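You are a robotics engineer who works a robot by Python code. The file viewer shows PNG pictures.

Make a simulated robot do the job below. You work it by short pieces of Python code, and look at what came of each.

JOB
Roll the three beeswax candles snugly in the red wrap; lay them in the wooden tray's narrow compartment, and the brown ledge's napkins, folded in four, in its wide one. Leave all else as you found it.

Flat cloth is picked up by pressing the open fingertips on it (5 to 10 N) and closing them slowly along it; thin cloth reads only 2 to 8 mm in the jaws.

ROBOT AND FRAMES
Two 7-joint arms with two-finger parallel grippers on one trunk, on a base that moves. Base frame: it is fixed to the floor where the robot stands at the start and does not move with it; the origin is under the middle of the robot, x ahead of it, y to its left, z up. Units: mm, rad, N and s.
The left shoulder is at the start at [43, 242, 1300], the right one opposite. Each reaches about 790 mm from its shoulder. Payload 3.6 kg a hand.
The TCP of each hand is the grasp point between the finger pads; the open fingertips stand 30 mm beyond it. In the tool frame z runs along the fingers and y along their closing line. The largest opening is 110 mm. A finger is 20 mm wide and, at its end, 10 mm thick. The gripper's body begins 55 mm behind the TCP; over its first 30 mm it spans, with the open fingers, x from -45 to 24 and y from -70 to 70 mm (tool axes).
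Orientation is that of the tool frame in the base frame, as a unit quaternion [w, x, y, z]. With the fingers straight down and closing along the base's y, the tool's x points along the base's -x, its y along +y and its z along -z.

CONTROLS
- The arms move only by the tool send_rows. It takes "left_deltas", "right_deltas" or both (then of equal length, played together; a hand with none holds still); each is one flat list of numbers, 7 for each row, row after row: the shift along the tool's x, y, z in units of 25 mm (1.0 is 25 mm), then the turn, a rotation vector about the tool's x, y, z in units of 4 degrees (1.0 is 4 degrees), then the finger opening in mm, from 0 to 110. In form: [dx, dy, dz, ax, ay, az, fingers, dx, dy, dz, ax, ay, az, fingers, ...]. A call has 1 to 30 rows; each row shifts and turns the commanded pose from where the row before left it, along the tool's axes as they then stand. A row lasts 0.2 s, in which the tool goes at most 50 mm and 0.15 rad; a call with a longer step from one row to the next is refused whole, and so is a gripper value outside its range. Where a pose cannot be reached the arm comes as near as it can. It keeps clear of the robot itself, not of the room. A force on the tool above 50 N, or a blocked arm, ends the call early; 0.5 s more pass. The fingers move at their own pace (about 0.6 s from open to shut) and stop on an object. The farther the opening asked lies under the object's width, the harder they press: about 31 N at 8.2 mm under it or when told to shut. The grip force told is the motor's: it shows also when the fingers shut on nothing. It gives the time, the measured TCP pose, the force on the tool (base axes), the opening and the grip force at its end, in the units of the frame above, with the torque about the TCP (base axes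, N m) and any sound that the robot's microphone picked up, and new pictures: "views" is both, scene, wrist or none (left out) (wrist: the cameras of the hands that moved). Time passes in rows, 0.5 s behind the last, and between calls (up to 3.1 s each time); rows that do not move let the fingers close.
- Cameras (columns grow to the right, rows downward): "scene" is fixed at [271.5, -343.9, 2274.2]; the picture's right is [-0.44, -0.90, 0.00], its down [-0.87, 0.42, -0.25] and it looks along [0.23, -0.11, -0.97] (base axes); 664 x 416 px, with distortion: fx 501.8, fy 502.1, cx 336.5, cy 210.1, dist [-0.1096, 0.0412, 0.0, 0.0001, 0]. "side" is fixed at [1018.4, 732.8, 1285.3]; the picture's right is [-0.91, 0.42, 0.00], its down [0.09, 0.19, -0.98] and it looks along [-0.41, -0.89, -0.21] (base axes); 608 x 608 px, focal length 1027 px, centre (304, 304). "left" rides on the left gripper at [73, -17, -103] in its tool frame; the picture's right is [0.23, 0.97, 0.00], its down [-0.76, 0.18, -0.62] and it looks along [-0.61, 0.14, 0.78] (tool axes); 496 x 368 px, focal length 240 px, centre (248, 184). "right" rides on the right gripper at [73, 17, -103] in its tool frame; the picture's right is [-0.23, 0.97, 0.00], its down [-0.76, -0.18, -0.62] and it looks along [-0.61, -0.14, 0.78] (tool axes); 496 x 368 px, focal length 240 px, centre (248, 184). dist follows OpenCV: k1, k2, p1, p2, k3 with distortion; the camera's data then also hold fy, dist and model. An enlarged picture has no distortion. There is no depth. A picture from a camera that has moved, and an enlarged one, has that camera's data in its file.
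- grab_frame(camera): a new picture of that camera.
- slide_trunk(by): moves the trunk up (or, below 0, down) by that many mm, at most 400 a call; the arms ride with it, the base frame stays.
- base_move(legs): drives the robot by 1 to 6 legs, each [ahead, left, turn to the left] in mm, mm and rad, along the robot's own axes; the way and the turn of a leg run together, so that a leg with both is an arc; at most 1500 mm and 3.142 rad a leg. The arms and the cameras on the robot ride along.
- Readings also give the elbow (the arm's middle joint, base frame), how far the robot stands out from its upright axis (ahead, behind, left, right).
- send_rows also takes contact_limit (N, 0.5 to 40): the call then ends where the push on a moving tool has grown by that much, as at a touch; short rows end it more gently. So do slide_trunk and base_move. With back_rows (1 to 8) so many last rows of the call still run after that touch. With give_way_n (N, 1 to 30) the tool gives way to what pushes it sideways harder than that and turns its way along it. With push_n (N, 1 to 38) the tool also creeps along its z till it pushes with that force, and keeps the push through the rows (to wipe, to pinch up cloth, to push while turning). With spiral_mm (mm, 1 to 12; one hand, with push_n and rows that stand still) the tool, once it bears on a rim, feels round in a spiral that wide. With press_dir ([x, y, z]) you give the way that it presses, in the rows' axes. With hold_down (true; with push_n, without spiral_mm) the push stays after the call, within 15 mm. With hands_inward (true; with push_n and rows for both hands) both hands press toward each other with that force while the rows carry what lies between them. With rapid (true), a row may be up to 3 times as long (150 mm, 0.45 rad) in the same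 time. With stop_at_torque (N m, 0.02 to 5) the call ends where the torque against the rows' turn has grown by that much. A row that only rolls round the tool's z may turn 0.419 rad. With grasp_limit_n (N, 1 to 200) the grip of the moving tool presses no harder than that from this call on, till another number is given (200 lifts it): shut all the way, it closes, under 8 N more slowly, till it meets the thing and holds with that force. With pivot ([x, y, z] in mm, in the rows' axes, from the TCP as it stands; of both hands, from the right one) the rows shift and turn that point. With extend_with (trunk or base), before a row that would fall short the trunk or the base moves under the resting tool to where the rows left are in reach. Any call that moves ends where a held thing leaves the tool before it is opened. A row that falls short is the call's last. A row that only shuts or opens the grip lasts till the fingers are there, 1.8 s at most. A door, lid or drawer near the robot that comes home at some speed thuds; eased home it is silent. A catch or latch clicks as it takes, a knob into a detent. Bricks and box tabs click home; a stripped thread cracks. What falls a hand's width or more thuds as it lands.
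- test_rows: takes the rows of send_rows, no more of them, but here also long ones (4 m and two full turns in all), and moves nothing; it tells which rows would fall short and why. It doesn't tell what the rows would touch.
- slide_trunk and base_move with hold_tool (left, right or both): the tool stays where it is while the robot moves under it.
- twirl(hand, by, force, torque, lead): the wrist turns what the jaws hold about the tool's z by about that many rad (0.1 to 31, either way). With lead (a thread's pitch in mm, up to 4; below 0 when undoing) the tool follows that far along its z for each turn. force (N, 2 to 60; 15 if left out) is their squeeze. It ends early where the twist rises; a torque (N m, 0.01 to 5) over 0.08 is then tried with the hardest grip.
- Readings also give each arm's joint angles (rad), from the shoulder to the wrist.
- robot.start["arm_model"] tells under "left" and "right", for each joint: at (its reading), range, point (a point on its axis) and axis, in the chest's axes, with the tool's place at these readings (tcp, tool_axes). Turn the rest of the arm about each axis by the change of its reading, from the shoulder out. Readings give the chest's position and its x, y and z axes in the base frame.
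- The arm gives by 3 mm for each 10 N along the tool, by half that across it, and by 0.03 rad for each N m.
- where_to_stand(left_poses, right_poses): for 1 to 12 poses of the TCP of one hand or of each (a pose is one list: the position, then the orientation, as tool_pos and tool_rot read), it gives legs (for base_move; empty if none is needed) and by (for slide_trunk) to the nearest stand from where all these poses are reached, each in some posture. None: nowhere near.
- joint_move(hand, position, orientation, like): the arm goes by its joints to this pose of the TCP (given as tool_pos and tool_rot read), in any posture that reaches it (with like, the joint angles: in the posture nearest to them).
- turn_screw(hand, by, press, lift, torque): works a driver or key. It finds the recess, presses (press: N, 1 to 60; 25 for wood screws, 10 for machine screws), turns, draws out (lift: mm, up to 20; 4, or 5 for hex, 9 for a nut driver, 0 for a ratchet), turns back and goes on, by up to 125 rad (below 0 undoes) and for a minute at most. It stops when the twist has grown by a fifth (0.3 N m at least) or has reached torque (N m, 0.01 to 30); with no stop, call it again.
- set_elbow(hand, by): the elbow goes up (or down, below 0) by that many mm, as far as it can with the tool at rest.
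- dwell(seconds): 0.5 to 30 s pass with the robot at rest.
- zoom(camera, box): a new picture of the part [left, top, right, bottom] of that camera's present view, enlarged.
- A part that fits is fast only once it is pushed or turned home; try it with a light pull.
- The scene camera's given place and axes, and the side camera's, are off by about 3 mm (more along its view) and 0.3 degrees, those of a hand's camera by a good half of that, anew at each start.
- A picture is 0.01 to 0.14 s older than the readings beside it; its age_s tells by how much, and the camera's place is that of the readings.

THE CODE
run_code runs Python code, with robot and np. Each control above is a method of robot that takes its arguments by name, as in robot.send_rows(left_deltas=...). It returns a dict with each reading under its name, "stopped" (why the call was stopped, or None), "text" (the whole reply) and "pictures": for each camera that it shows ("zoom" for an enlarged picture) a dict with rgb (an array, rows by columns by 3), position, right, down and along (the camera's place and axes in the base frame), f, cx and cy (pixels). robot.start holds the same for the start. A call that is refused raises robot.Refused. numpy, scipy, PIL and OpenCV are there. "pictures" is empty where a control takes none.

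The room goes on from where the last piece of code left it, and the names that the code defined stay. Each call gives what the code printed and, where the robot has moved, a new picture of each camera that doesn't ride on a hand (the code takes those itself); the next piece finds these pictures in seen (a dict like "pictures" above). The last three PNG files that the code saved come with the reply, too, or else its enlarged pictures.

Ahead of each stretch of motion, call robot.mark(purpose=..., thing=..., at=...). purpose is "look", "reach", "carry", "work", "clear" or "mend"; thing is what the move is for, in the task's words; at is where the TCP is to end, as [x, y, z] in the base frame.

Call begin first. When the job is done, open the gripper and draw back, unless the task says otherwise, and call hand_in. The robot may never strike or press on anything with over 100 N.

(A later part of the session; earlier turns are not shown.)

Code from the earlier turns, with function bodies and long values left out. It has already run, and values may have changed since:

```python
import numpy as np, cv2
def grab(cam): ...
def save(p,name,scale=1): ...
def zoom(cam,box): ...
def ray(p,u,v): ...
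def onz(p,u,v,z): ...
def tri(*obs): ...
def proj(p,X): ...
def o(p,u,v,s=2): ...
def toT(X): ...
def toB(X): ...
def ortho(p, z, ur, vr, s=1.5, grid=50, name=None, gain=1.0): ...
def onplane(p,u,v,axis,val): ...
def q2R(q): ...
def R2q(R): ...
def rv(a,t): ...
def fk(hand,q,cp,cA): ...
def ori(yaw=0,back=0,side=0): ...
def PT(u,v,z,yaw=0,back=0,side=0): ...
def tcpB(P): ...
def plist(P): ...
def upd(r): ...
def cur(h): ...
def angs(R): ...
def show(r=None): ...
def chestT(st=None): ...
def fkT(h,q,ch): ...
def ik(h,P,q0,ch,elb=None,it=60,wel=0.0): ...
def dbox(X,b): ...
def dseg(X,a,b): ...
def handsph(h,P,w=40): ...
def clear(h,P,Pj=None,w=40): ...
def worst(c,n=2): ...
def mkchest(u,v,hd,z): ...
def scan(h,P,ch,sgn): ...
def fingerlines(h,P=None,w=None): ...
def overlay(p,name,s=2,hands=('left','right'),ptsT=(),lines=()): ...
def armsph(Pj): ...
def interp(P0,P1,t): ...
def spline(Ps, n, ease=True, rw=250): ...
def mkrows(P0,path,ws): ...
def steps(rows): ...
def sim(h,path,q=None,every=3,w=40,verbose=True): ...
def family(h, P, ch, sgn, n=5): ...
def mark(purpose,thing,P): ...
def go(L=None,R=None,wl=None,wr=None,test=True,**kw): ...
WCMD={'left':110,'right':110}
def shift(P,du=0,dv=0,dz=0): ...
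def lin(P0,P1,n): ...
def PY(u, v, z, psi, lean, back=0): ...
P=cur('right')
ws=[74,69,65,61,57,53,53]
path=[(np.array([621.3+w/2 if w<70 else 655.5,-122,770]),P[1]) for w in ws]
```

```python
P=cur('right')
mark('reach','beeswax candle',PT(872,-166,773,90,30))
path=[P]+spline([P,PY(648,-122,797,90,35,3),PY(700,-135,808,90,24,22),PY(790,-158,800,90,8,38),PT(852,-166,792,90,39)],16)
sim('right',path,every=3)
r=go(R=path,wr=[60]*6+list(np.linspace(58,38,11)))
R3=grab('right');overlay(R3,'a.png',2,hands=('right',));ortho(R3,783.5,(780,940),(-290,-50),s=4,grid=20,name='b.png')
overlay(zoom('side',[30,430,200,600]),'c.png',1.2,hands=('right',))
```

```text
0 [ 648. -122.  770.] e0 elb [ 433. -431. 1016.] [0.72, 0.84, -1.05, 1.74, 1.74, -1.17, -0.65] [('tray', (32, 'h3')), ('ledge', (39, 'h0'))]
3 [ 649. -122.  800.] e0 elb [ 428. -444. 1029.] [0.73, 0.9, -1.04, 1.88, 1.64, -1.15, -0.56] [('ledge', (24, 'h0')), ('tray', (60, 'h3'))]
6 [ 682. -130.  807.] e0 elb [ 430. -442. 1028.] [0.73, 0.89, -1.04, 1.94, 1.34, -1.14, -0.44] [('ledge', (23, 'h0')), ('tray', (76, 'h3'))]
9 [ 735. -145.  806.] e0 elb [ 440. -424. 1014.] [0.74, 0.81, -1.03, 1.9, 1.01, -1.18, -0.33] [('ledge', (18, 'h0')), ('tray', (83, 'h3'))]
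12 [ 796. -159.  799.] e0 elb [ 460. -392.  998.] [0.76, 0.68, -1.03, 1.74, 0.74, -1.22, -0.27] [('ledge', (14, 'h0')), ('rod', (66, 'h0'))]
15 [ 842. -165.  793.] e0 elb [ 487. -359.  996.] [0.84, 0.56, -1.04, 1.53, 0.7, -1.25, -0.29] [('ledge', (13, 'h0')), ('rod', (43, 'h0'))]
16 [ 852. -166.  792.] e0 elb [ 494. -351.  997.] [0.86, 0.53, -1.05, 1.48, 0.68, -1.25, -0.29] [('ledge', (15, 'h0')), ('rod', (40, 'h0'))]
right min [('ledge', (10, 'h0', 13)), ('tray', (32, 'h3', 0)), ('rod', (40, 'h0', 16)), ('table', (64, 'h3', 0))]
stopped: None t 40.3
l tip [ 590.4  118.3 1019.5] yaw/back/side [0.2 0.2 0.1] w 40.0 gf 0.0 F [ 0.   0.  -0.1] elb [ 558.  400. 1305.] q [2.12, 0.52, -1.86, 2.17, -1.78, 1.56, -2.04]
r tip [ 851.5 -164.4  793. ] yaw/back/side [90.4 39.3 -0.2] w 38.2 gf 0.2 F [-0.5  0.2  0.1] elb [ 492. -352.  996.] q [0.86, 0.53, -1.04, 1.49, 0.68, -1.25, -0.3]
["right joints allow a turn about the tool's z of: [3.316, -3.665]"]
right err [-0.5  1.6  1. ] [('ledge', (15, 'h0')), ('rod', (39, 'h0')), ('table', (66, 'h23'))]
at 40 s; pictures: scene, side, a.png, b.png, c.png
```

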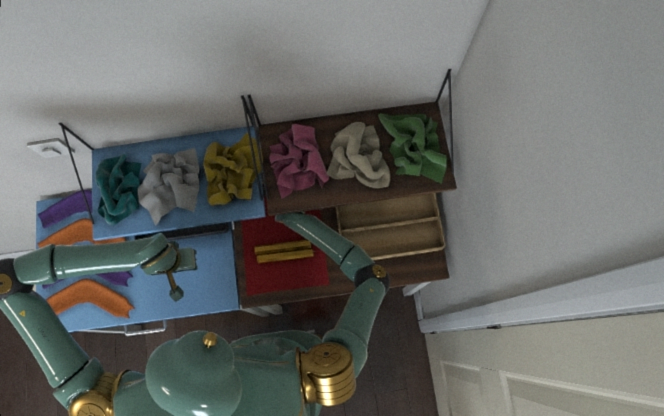

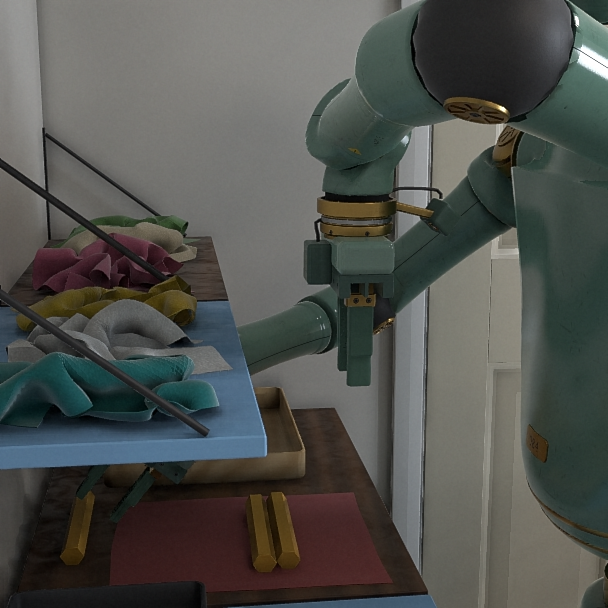

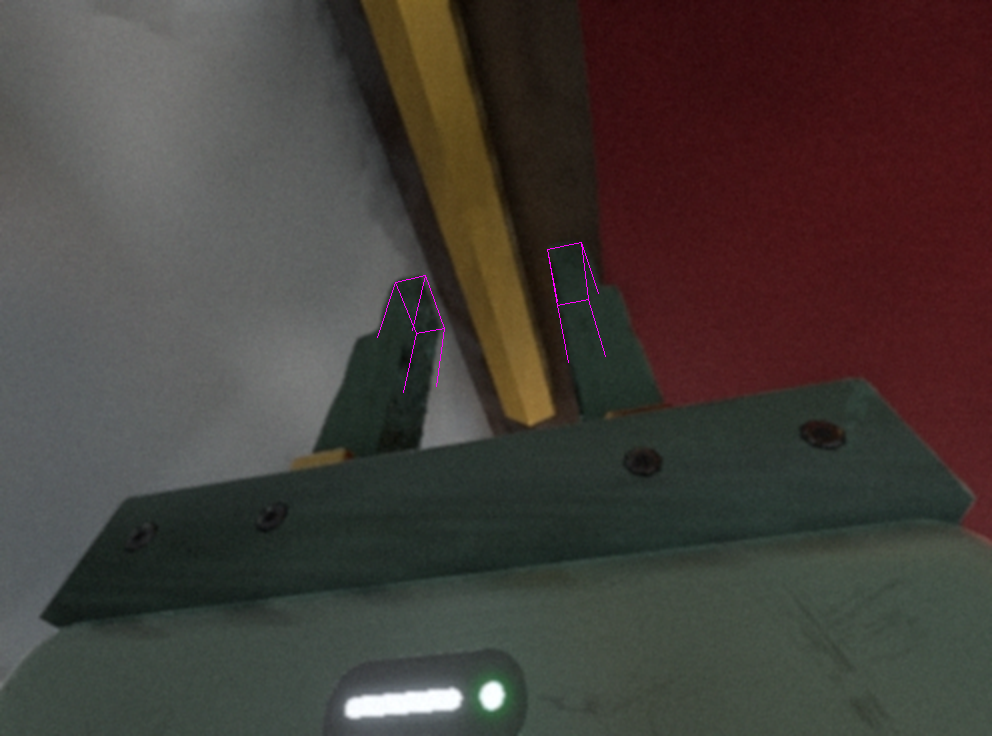

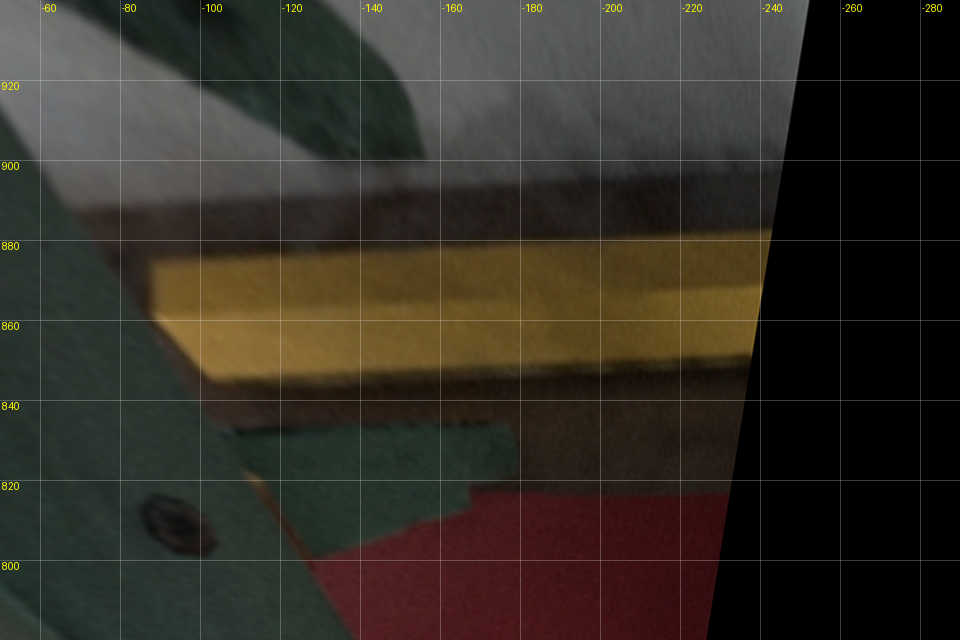

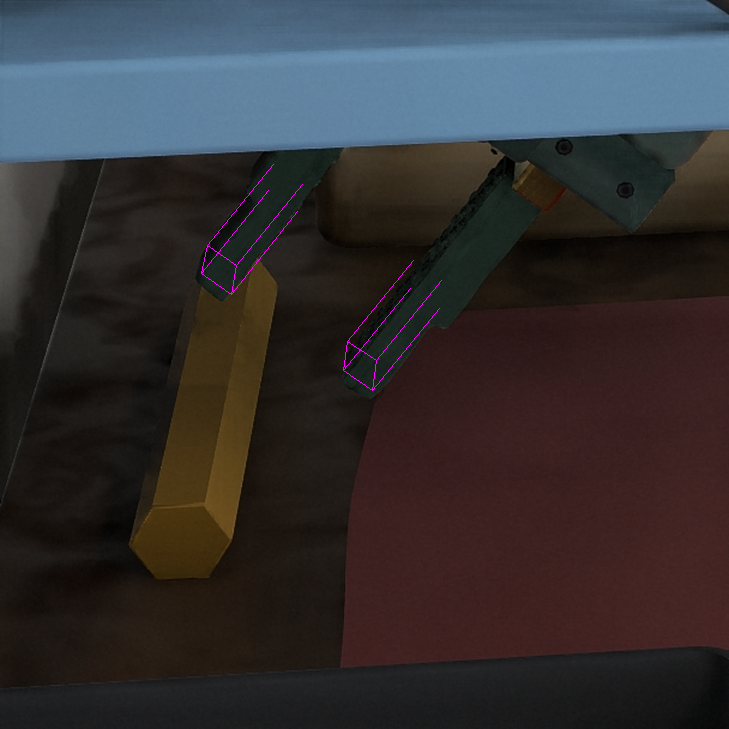

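```python
P=cur('right')
G=PT(872.5,-169,774,90.7,30)
path=spline([P,PT(864,-168,786,90.7,35),PT(869.5,-169,780,90.7,31),G],9,ease=False)
sim('right',path,verbose=False)
r=go(R=path,wr=34,contact_limit=2.5)
overlay(zoom('side',[30,470,160,600]),'c.png',1.2,hands=('right',))
```

```text
right min [('ledge', (6, 'a14', 7)), ('rod', (35, 'h0', 4)), ('wallB', (58, 'h9', 8)), ('table', (63, 'h23', 8))]
stopped: stopped in row 9 (right hand): the force on the tool changed by as much as was asked; the commanded pose now lies on the row's line, as far along as the tool got t 43.0
l tip [ 590.4  118.4 1019.4] yaw/back/side [0.2 0.2 0.1] w 40.0 gf 0.0 F [-0.   0.1 -0.1] elb [ 558.  400. 1305.] q [2.12, 0.52, -1.86, 2.17, -1.78, 1.56, -2.04]
r tip [ 872.4 -168.7  775.4] yaw/back/side [90.7 30.   0.1] w 34.2 gf 0.1 F [0.1 0.3 0.1] elb [ 521. -324. 1010.] q [0.96, 0.43, -1.04, 1.23, 0.9, -1.27, -0.48]
["right joints allow a turn about the tool's z of: [4.363, -2.793]", "stopped in row 9 (right hand): the force on the tool changed by as much as was asked; the commanded pose now lies on the row's line, as far along as the tool got"]
right err [-0.1  0.3  1.4] [('ledge', (5, 'a14')), ('rod', (40, 'h0')), ('wallB', (58, 'h9'))]
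at 43 s; pictures: scene, side, c.png
```

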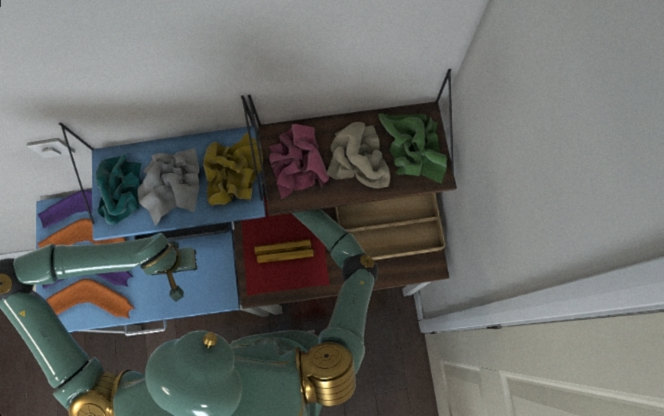

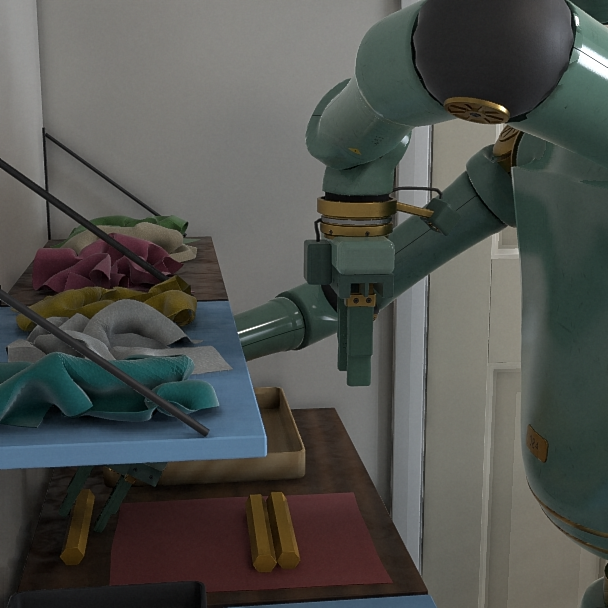

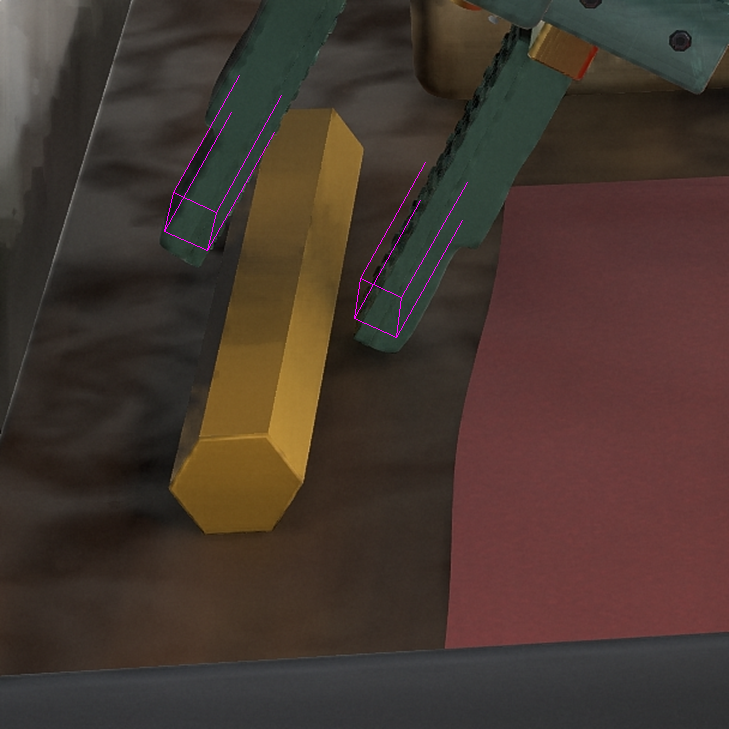

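```python
P=cur('right')
r=go(R=[shift(P,0.5,0,-0.5),shift(P,1.2,0,-2),shift(P,1.6,0,-3),shift(P,1.6,0,-3),shift(P,1.6,0,-3)],wr=[29,25,0,0,0])
overlay(zoom('side',[30,470,160,600]),'c.png',1.2,hands=())
P=cur('right')
B=PT(647.7,-122.5,798,90,8)
path=spline([P,PT(866,-168,783,90.5,36),PT(800,-155,796,90,38),PT(715,-135,808,90,26),PT(662,-124,810,90,13),PT(649,-122.5,804,90,9),B],19)
sim('right',path,every=3)
```

```text
stopped: None t 44.1
l tip [ 590.1  118.4 1019.5] yaw/back/side [0.2 0.2 0.1] w 40.0 gf 0.0 F [-0.   0.1  0. ] elb [ 558.  400. 1305.] q [2.12, 0.52, -1.86, 2.17, -1.78, 1.56, -2.04]
r tip [ 873.4 -169.   773.3] yaw/back/side [90.7 30.   0.1] w 22.0 gf 11.7 F [-1.4 -0.2  3.4] elb [ 522. -322. 1009.] q [0.96, 0.43, -1.04, 1.22, 0.89, -1.26, -0.48]
["right joints allow a turn about the tool's z of: [4.363, -2.793]"]
right err [-0.7 -0.3  0.9] [('ledge', (6, 'a14')), ('rod', (42, 'h0')), ('wallB', (57, 'h9'))]
0 [ 872. -169.  777.] e0 elb [ 517. -326. 1008.] [0.95, 0.44, -1.05, 1.26, 0.86, -1.25, -0.46] [('ledge', (10, 'a14')), ('rod', (40, 'h0'))]
3 [ 856. -166.  787.] e0 elb [ 500. -344. 1000.] [0.88, 0.5, -1.04, 1.42, 0.74, -1.25, -0.35] [('ledge', (14, 'h0')), ('rod', (37, 'h0'))]
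6 [ 807. -156.  795.] e0 elb [ 473. -366.  989.] [0.78, 0.58, -1.04, 1.67, 0.69, -1.38, -0.18] [('ledge', (12, 'h0')), ('rod', (49, 'h0'))]
9 [ 756. -145.  803.] e0 elb [ 462. -373.  985.] [0.74, 0.61, -1.02, 1.84, 0.84, -1.61, -0.07] [('ledge', (12, 'h0')), ('rod', (56, 'h0'))]
12 [ 706. -133.  808.] e0 elb [ 458. -373.  982.] [0.72, 0.61, -1.01, 1.96, 1.04, -1.84, 0.05] [('ledge', (24, 'h0')), ('rod', (67, 'h0'))]
15 [ 666. -125.  810.] e0 elb [ 463. -369.  983.] [0.74, 0.59, -1.01, 2.0, 1.3, -2.04, 0.18] [('ledge', (26, 'h0')), ('rod', (68, 'h0'))]
18 [ 648. -122.  798.] e0 elb [ 464. -366.  982.] [0.74, 0.58, -1.02, 1.96, 1.41, -2.09, 0.2] [('ledge', (22, 'h0')), ('rod', (65, 'h0'))]
right min [('ledge', (10, 'a14', 0)), ('rod', (37, 'h0', 3)), ('table', (62, 'h23', 0)), ('wallB', (62, 'h9', 0))]
at 44 s; pictures: scene, side, c.png
```

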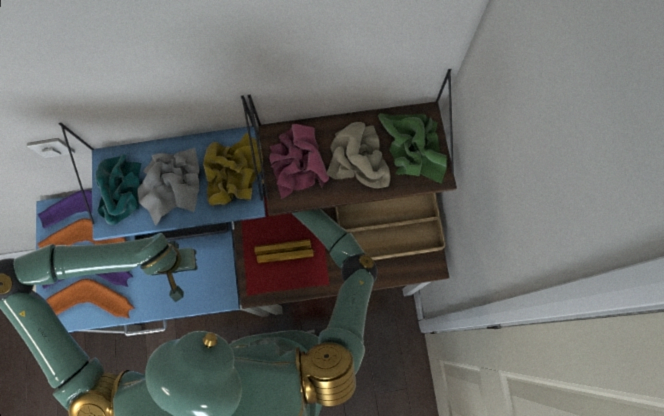

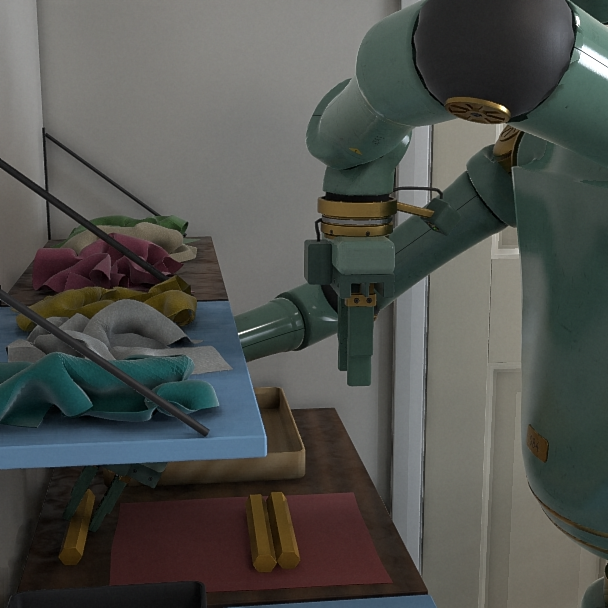

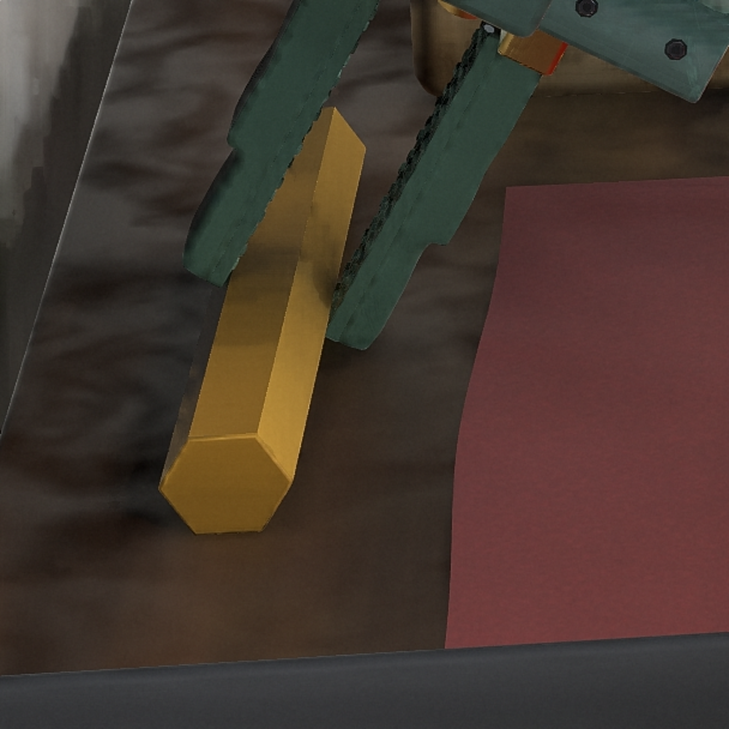

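```python
mark('carry','beeswax candle',PT(647.7,-122.5,794,90,8))
r=go(R=path,wr=0)
overlay(zoom('side',[200,460,330,590]),'a.png',1.3,hands=())
overlay(zoom('scene',[240,225,330,285]),'b.png',1.3,hands=())
```

```text
stopped: None t 48.2
l tip [ 590.6  118.5 1019.4] yaw/back/side [0.2 0.2 0.1] w 40.0 gf 0.0 F [-0.   0.1 -0.1] elb [ 558.  400. 1305.] q [2.12, 0.52, -1.86, 2.17, -1.78, 1.56, -2.04]
r tip [ 648.3 -122.5  796.7] yaw/back/side [90.1  7.9  0.1] w 22.0 gf 11.7 F [-0.   0.1 -0.4] elb [ 465. -367.  982.] q [0.74, 0.58, -1.02, 1.96, 1.41, -2.09, 0.2]
["right joints allow a turn about the tool's z of: [3.316, -3.142]"]
right err [ 0.6  0.  -1.3] [('ledge', (22, 'h0')), ('rod', (64, 'h0')), ('table', (111, 'h28'))]
at 48 s; pictures: scene, side, a.png, b.png
```

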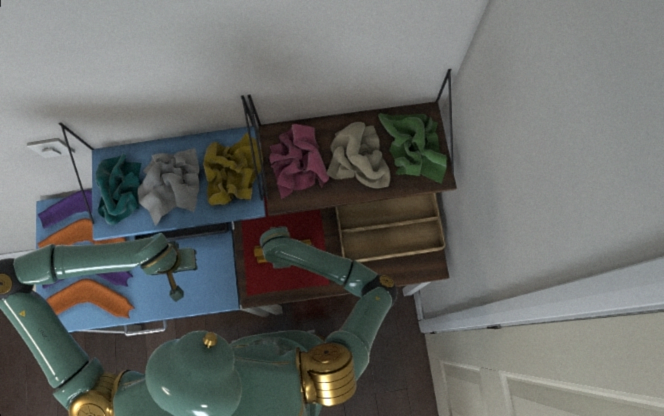

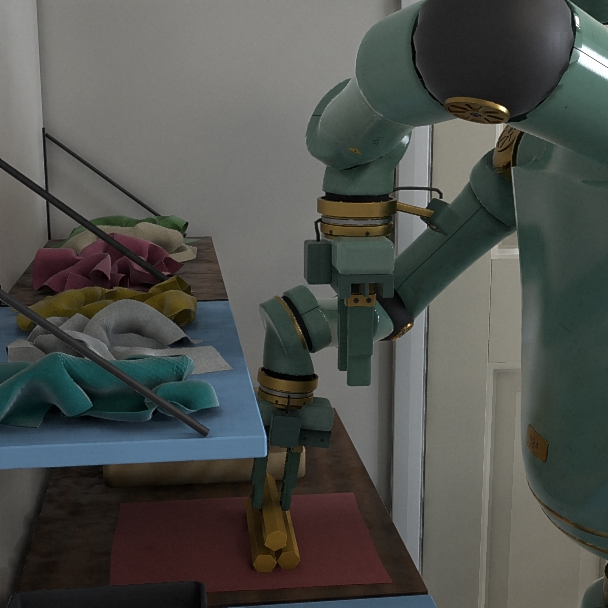

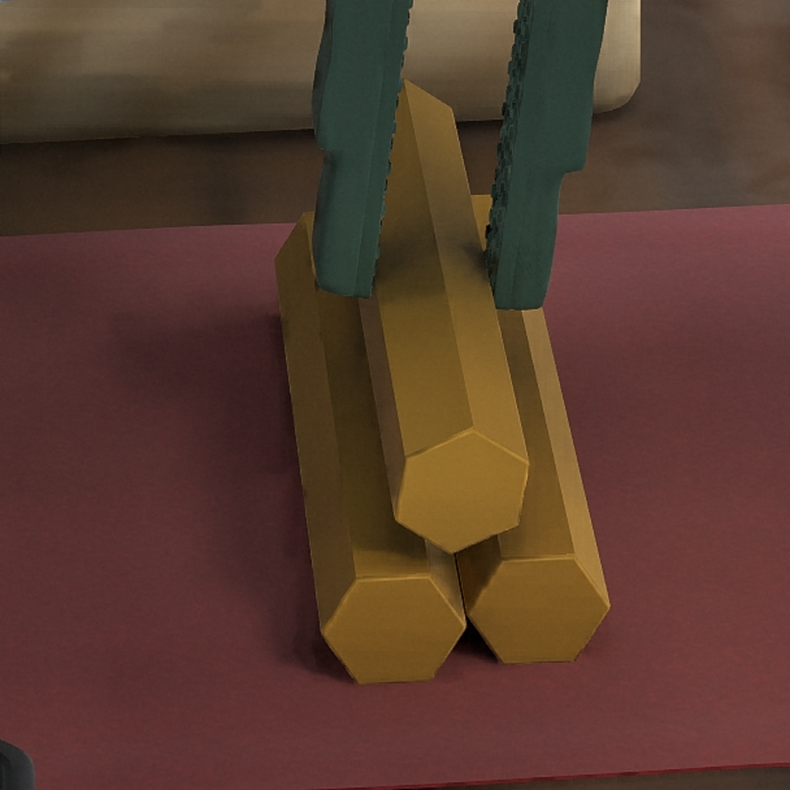

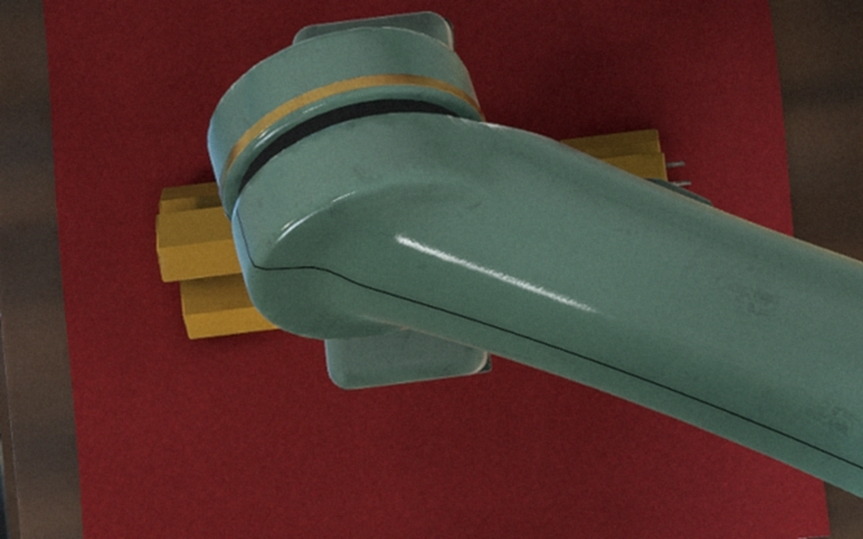

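```python
P=cur('right')
G=PT(647.5,-125,792,89.8,5.5)
r=go(R=lin(P,G,3),wr=0,contact_limit=2)
overlay(zoom('side',[200,460,330,590]),'a.png',1.0,hands=())
P=cur('right')
r=go(R=[P,P],wr=[32,34])
overlay(zoom('side',[200,460,330,590]),'b.png',1.0,hands=())
```

```text
stopped: None t 49.1
l tip [ 590.4  118.4 1019.4] yaw/back/side [0.2 0.2 0.1] w 40.0 gf 0.0 F [-0.   0.1  0. ] elb [ 558.  400. 1305.] q [2.12, 0.52, -1.86, 2.17, -1.78, 1.56, -2.04]
r tip [ 647.7 -125.3  792.2] yaw/back/side [89.7  5.7 -0.2] w 22.0 gf 11.7 F [-0.2  0.4 -0.9] elb [ 467. -366.  983.] q [0.75, 0.58, -1.02, 1.93, 1.45, -2.08, 0.19]
["right joints allow a turn about the tool's z of: [2.793, -3.142]"]
right err [ 0.2 -0.3  0.2] [('ledge', (15, 'h0')), ('rod', (58, 'h0')), ('table', (108, 'h28'))]
stopped: None t 50.3
l tip [ 590.4  118.4 1019.4] yaw/back/side [0.2 0.2 0.1] w 40.0 gf 0.0 F [ 0.   0.  -0.1] elb [ 558.  400. 1305.] q [2.12, 0.52, -1.86, 2.17, -1.78, 1.56, -2.04]
r tip [ 647.8 -125.2  791.8] yaw/back/side [89.7  5.6 -0.1] w 35.0 gf 0.1 F [0.  0.2 0. ] elb [ 467. -366.  983.] q [0.75, 0.58, -1.02, 1.93, 1.45, -2.08, 0.19]
["right joints allow a turn about the tool's z of: [2.793, -3.142]"]
right err [ 0.1  0.1 -0.4] [('ledge', (15, 'h0')), ('rod', (58, 'h0')), ('table', (108, 'h28'))]
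at 50 s; pictures: scene, side, a.png, b.png
```

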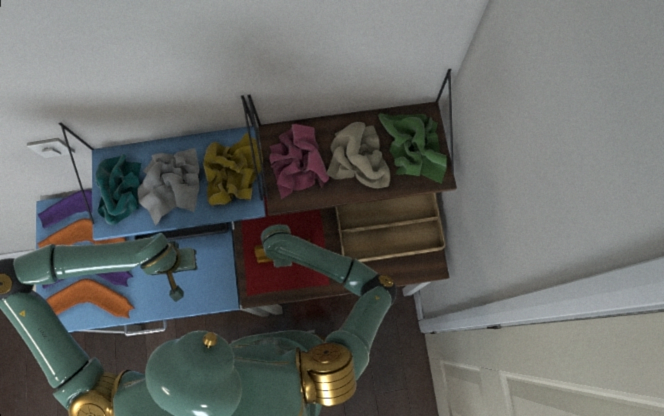

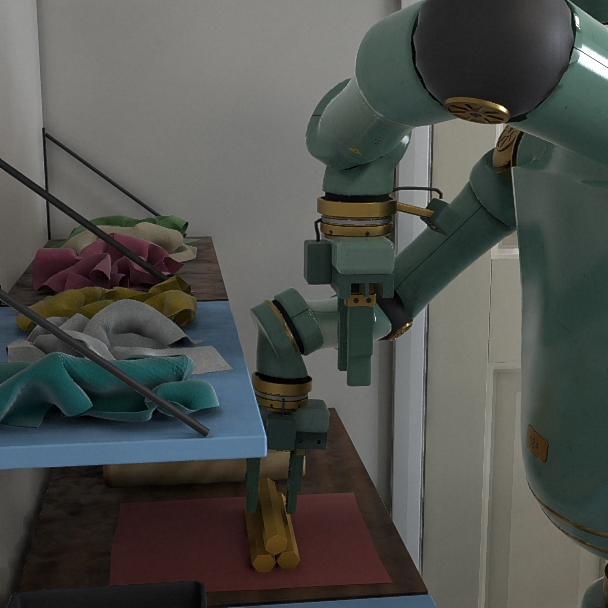

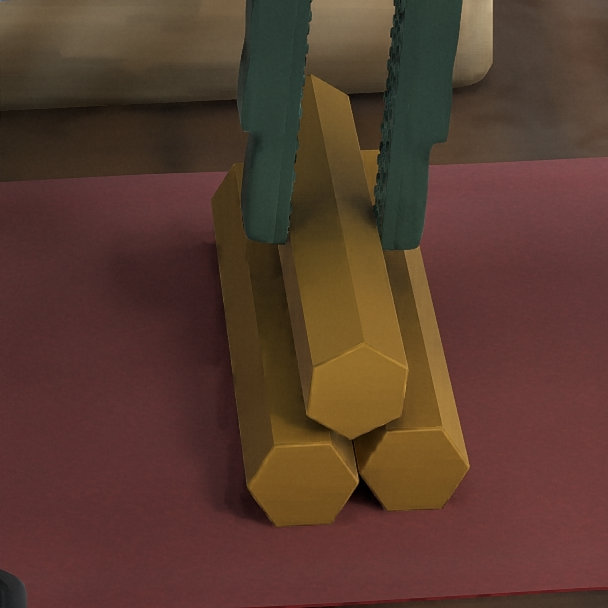

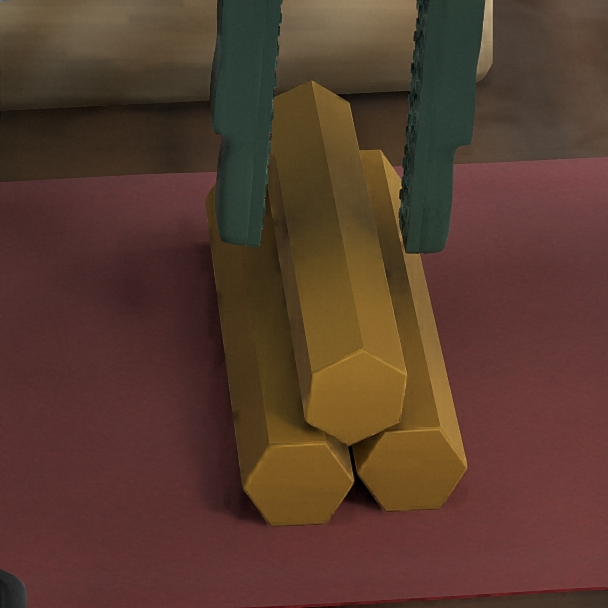

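```python
def go2(pl,pr,wl,wr,**kw):
    return go(L=pl,R=pr,wl=wl,wr=wr,**kw)
n=15
pr=spline([cur('right'),PT(643,-127,818,88,8),PT(590,-185,825,45,8),PT(540,-222,800,3,8),PT(535,-224,786,0,8)],n)
pl=spline([cur('left'),PT(560,40,880,0,5),PT(538,-18,805,0,8),PT(535,-22,786,0,8)],n)
sim('right',pr,every=4);sim('left',pl,every=4)
mark('reach','red wrap',PT(535,-224,763,0,8))
r=go2(pl,pr,36,36)
if r:
    Rw=grab('right');Lw=grab('left')
    a=ortho(Rw,762,(480,640),(-300,-140),s=4,grid=20);b=ortho(Lw,760,(480,640),(-100,60),s=4,grid=20)
    save(np.hstack([np.array(b),np.array(a)]),'a.png')
    overlay(zoom('side',[240,440,408,608]),'b.png',1.5)
```

```text
0 [ 645. -126.  811.] e0 elb [ 469. -371.  989.] [0.77, 0.6, -1.02, 1.99, 1.49, -2.13, 0.27] [('ledge', (20, 'h0')), ('rod', (61, 'h0'))]
4 [ 618. -152.  824.] e0 elb [ 448. -402.  998.] [0.72, 0.72, -0.99, 2.15, 1.51, -2.14, 0.7] [('ledge', (50, 'h0')), ('rod', (93, 'h0'))]
8 [ 578. -195.  824.] e0 elb [ 404. -445. 1014.] [0.58, 0.9, -0.92, 2.31, 1.46, -2.05, 1.19] [('ledge', (91, 'h0')), ('tray', (123, 'h9'))]
12 [ 546. -219.  806.] e0 elb [ 366. -466. 1024.] [0.42, 1.0, -0.86, 2.37, 1.32, -1.92, 1.58] [('tray', (102, 'h7')), ('frame', (102, 'a9'))]
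14 [ 535. -224.  786.] e0 elb [ 351. -469. 1022.] [0.33, 1.01, -0.86, 2.35, 1.22, -1.83, 1.66] [('tray', (88, 'h7')), ('frame', (99, 'a9'))]
right min [('ledge', (20, 'h0', 0)), ('rod', (61, 'h0', 0)), ('tray', (88, 'h7', 14)), ('frame', (99, 'a9', 13))]
0 [ 589.  114. 1010.] e0 elb [ 563.  394. 1301.] [2.1, 0.5, -1.87, 2.18, -1.8, 1.54, -2.0] [('ledge', (83, 'h5')), ('rod', (200, 'h23'))]
4 [576.  82. 947.] e0 elb [ 589.  353. 1267.] [1.97, 0.36, -1.93, 2.18, -1.98, 1.45, -1.78] [('ledge', (72, 'h5')), ('rod', (186, 'h7'))]
8 [557.  33. 870.] e0 elb [ 607.  284. 1213.] [1.79, 0.14, -2.03, 2.08, -2.21, 1.39, -1.54] [('ledge', (102, 'h6')), ('rod', (157, 'a9'))]
12 [539. -16. 809.] e0 elb [ 603.  221. 1164.] [1.64, -0.07, -2.1, 1.91, -2.35, 1.38, -1.42] [('ledge', (89, 'a11')), ('table', (128, 'h27'))]
14 [535. -22. 786.] e0 elb [ 599.  211. 1147.] [1.59, -0.1, -2.14, 1.86, -2.39, 1.36, -1.4] [('ledge', (81, 'a10')), ('table', (104, 'h27'))]
left min [('ledge', (70, 'h5', 3)), ('table', (104, 'h27', 14)), ('rod', (148, 'a9', 14)), ('bin', (195, 'h5', 14))]
stopped: None t 53.8
l tip [534.8 -22.6 786.1] yaw/back/side [-0.   8.1 -0.1] w 36.0 gf 0.1 F [-0.   0.1  0. ] elb [ 599.  209. 1149.] q [1.6, -0.11, -2.14, 1.86, -2.38, 1.36, -1.39]
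r tip [ 535.  -224.7  786. ] yaw/back/side [ 0.3  8.2 -0.2] w 35.0 gf 0.0 F [ 0.1  0.8 -0.1] elb [ 352. -471. 1025.] q [0.35, 1.02, -0.87, 2.35, 1.22, -1.82, 1.66]
["left joints allow a turn about the tool's z of: [1.92, -4.887]", "right joints allow a turn about the tool's z of: [2.094, -4.712]"]
left err [-0.2 -0.6  0.1] [('ledge', (82, 'a10')), ('table', (104, 'h27')), ('rod', (150, 'a9'))]
right err [ 0.  -0.7  0. ] [('tray', (88, 'h7')), ('frame', (97, 'a9')), ('table', (104, 'h27'))]
at 54 s; pictures: scene, side, a.png, b.png
```

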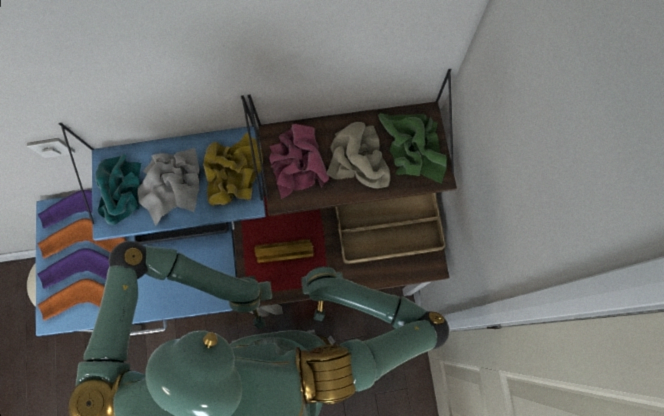

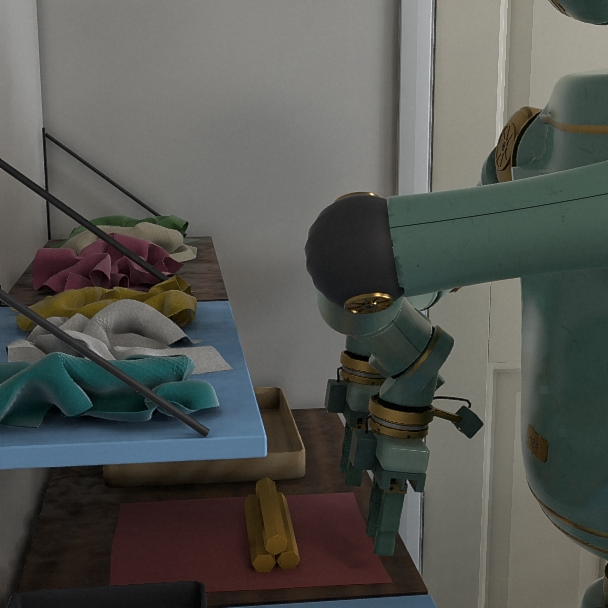

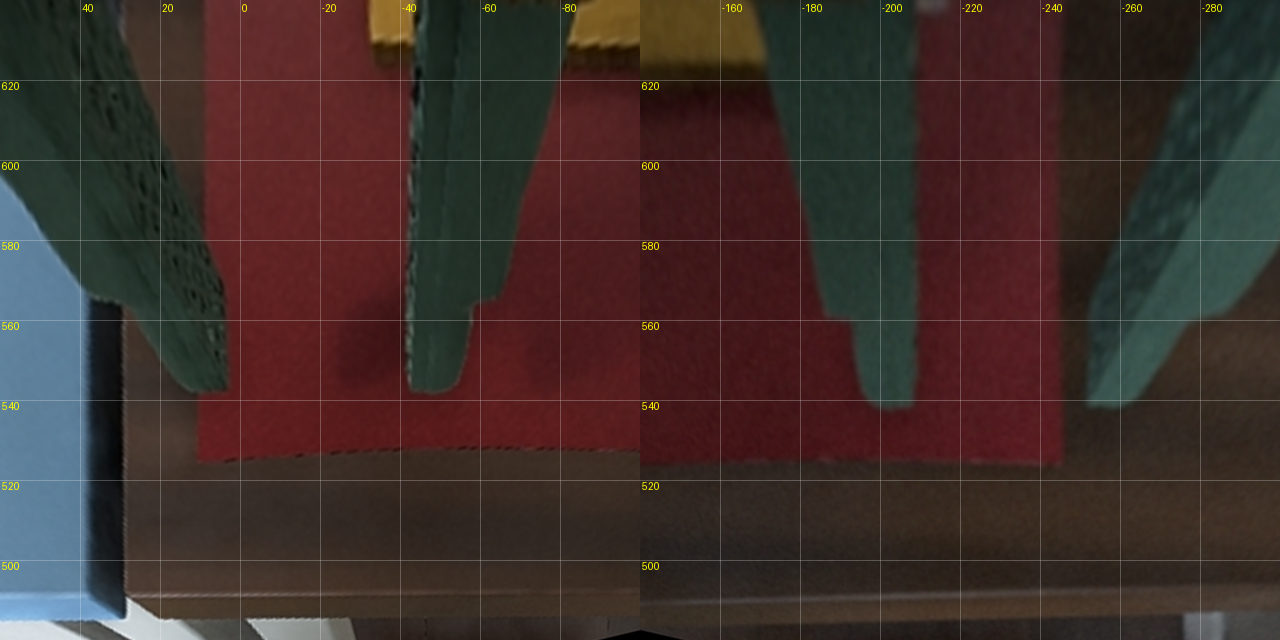

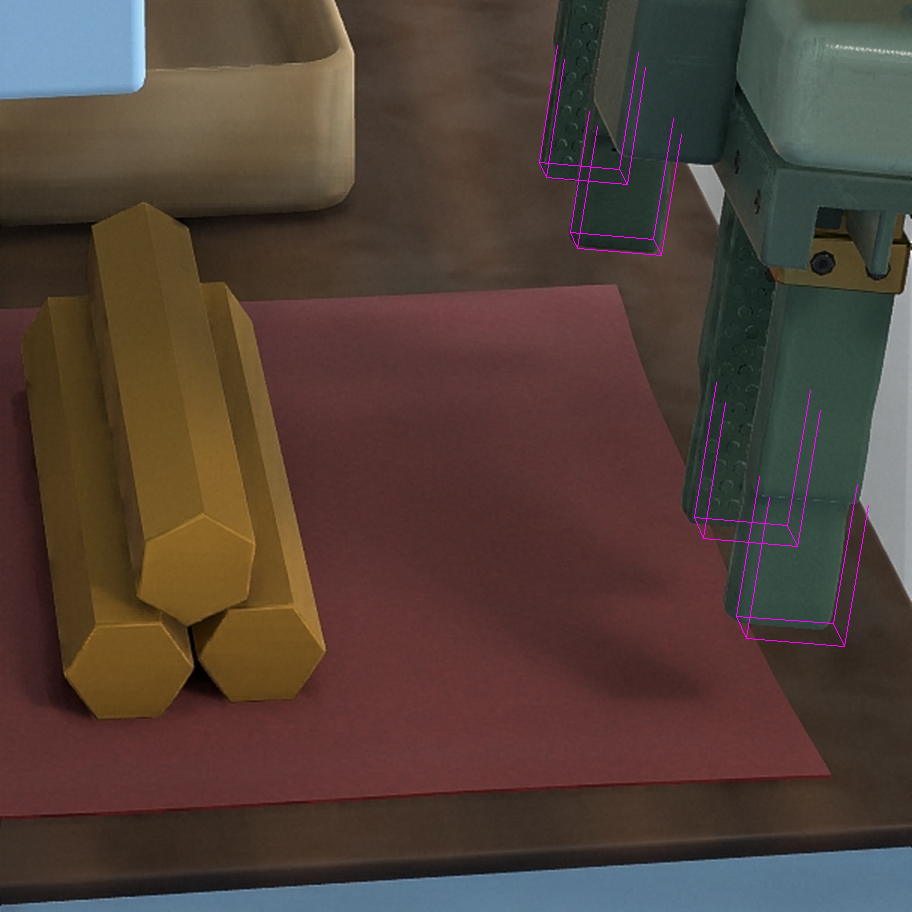

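```python
pl=lin(cur('left'),PT(537,-17,763,0,3),3);pr=lin(cur('right'),PT(536,-218,767,0,3),3)
r=go2(pl,pr,36,36,grasp_limit_n=200)
def rowsZ(h,n,w): return [0,0,0,0,0,0,w]*n
r=robot.send_rows(left_deltas=rowsZ('left',4,36),right_deltas=rowsZ('right',4,36),push_n=7);show(r);print([l for l in r['text'].split('\n') if not l.startswith(('time','left_','right_','trunk tr','robot x','stands','chest'))])
save(np.hstack([grab('left')['rgb'],grab('right')['rgb']]),'a.png',1.4)
```

```text
stopped: None t 55.0
l tip [536.8 -16.5 763. ] yaw/back/side [-0.   3.   0.5] w 36.0 gf 0.1 F [-0.1 -0.  -0.1] elb [ 597.  224. 1130.] q [1.54, -0.06, -2.15, 1.78, -2.31, 1.28, -1.49]
r tip [ 536.  -217.9  766.7] yaw/back/side [-0.1  2.9  0. ] w 35.0 gf 0.0 F [0.  0.2 0.1] elb [ 363. -458. 1010.] q [0.39, 0.95, -0.9, 2.25, 1.31, -1.87, 1.64]
["left joints allow a turn about the tool's z of: [1.745, -4.887]", "right joints allow a turn about the tool's z of: [1.396, -4.712]"]
left err [-0.2  0.5  0. ] [('ledge', (70, 'a10')), ('table', (82, 'h28')), ('rod', (134, 'a9'))]
right err [ 0.   0.1 -0.3] [('tray', (69, 'h7')), ('table', (86, 'h28')), ('frame', (111, 'a9'))]
stopped: None t 56.2
l tip [537.2 -16.7 758.4] yaw/back/side [-0.  3. -0.] w 36.0 gf 0.2 F [ 0.2  1.6 10.6] elb [ 597.  222. 1127.] q [1.52, -0.07, -2.15, 1.76, -2.3, 1.27, -1.5]
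r tip [ 536.2 -217.7  759.8] yaw/back/side [-0.1  3.   0.1] w 35.0 gf 0.4 F [-0.9 -0.1  5.8] elb [ 362. -455. 1007.] q [0.38, 0.94, -0.91, 2.23, 1.28, -1.85, 1.63]
["left joints allow a turn about the tool's z of: [1.745, -4.887]", "right joints allow a turn about the tool's z of: [1.396, -4.712]"]
at 56 s; pictures: scene, side, a.png
```

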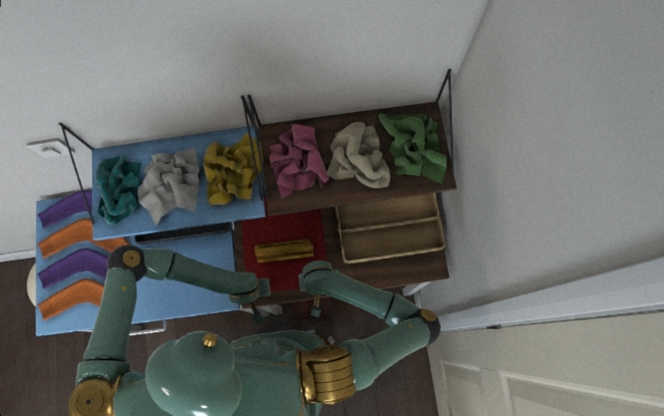

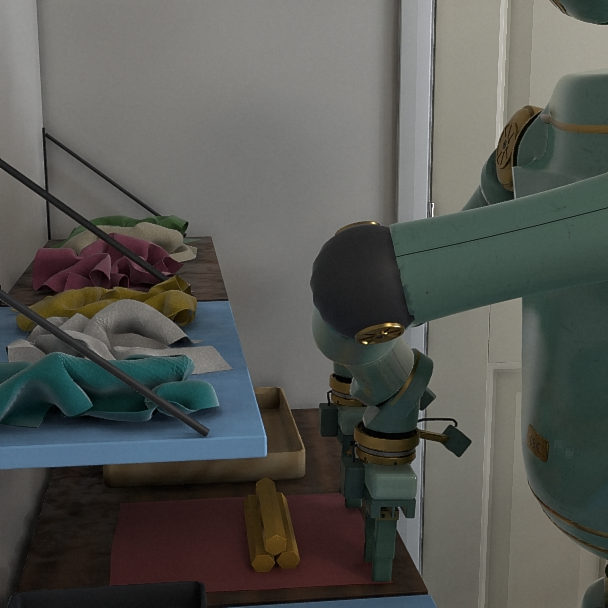

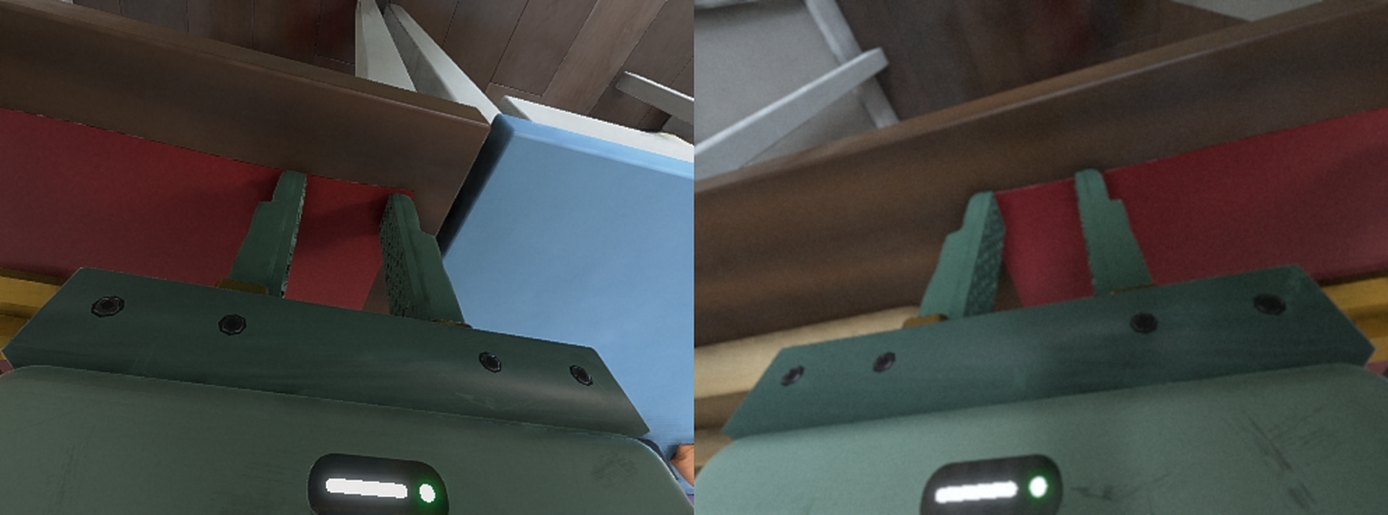

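```python
def pinchrows(w0,sgn,step=4,frac=1.0):
    ws=list(np.arange(w0-step,11.9,-step))+[0,0,0];out=[];last=w0
    for w in ws:
        we=max(w,3);out+=[0,sgn*frac*(last-we)/2/25,0,0,0,0,float(w)];last=we
    return [float(x) for x in out]
def raw(**kw):
    r=robot.send_rows(**kw);show(r)
    for h in('left','right'):
        if h+'_deltas' in kw: WCMD[h]=kw[h+'_deltas'][-1]
    print([l for l in r['text'].split('\n') if not l.startswith(('time','left_','right_','trunk tr','robot x','stands','chest','left joints','right joints'))])
    return r
def hands(name='a.png',s=1.4): save(np.hstack([grab('left')['rgb'],grab('right')['rgb']]),name,s)
mark('work','red wrap',PT(536,-202,760,0,3))
r=raw(left_deltas=pinchrows(36,-1),right_deltas=pinchrows(36,1),push_n=7)
hands()
overlay(zoom('side',[240,440,408,608]),'b.png',1.5,hands=())
```

```text
stopped: None t 58.2
l tip [537.1 -33.3 758.6] yaw/back/side [-0.2  2.8 -0.2] w 1.8 gf 31.0 F [-0.3  1.5  6.5] elb [ 593.  207. 1125.] q [1.52, -0.12, -2.14, 1.71, -2.27, 1.28, -1.52]
r tip [ 536.4 -201.6  759.7] yaw/back/side [-0.1  3.   0.6] w 2.2 gf 5.5 F [ 0.  -1.5  7.1] elb [ 369. -443.  996.] q [0.4, 0.89, -0.94, 2.23, 1.28, -1.92, 1.69]
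[]
at 58 s; pictures: scene, side, a.png, b.png
```

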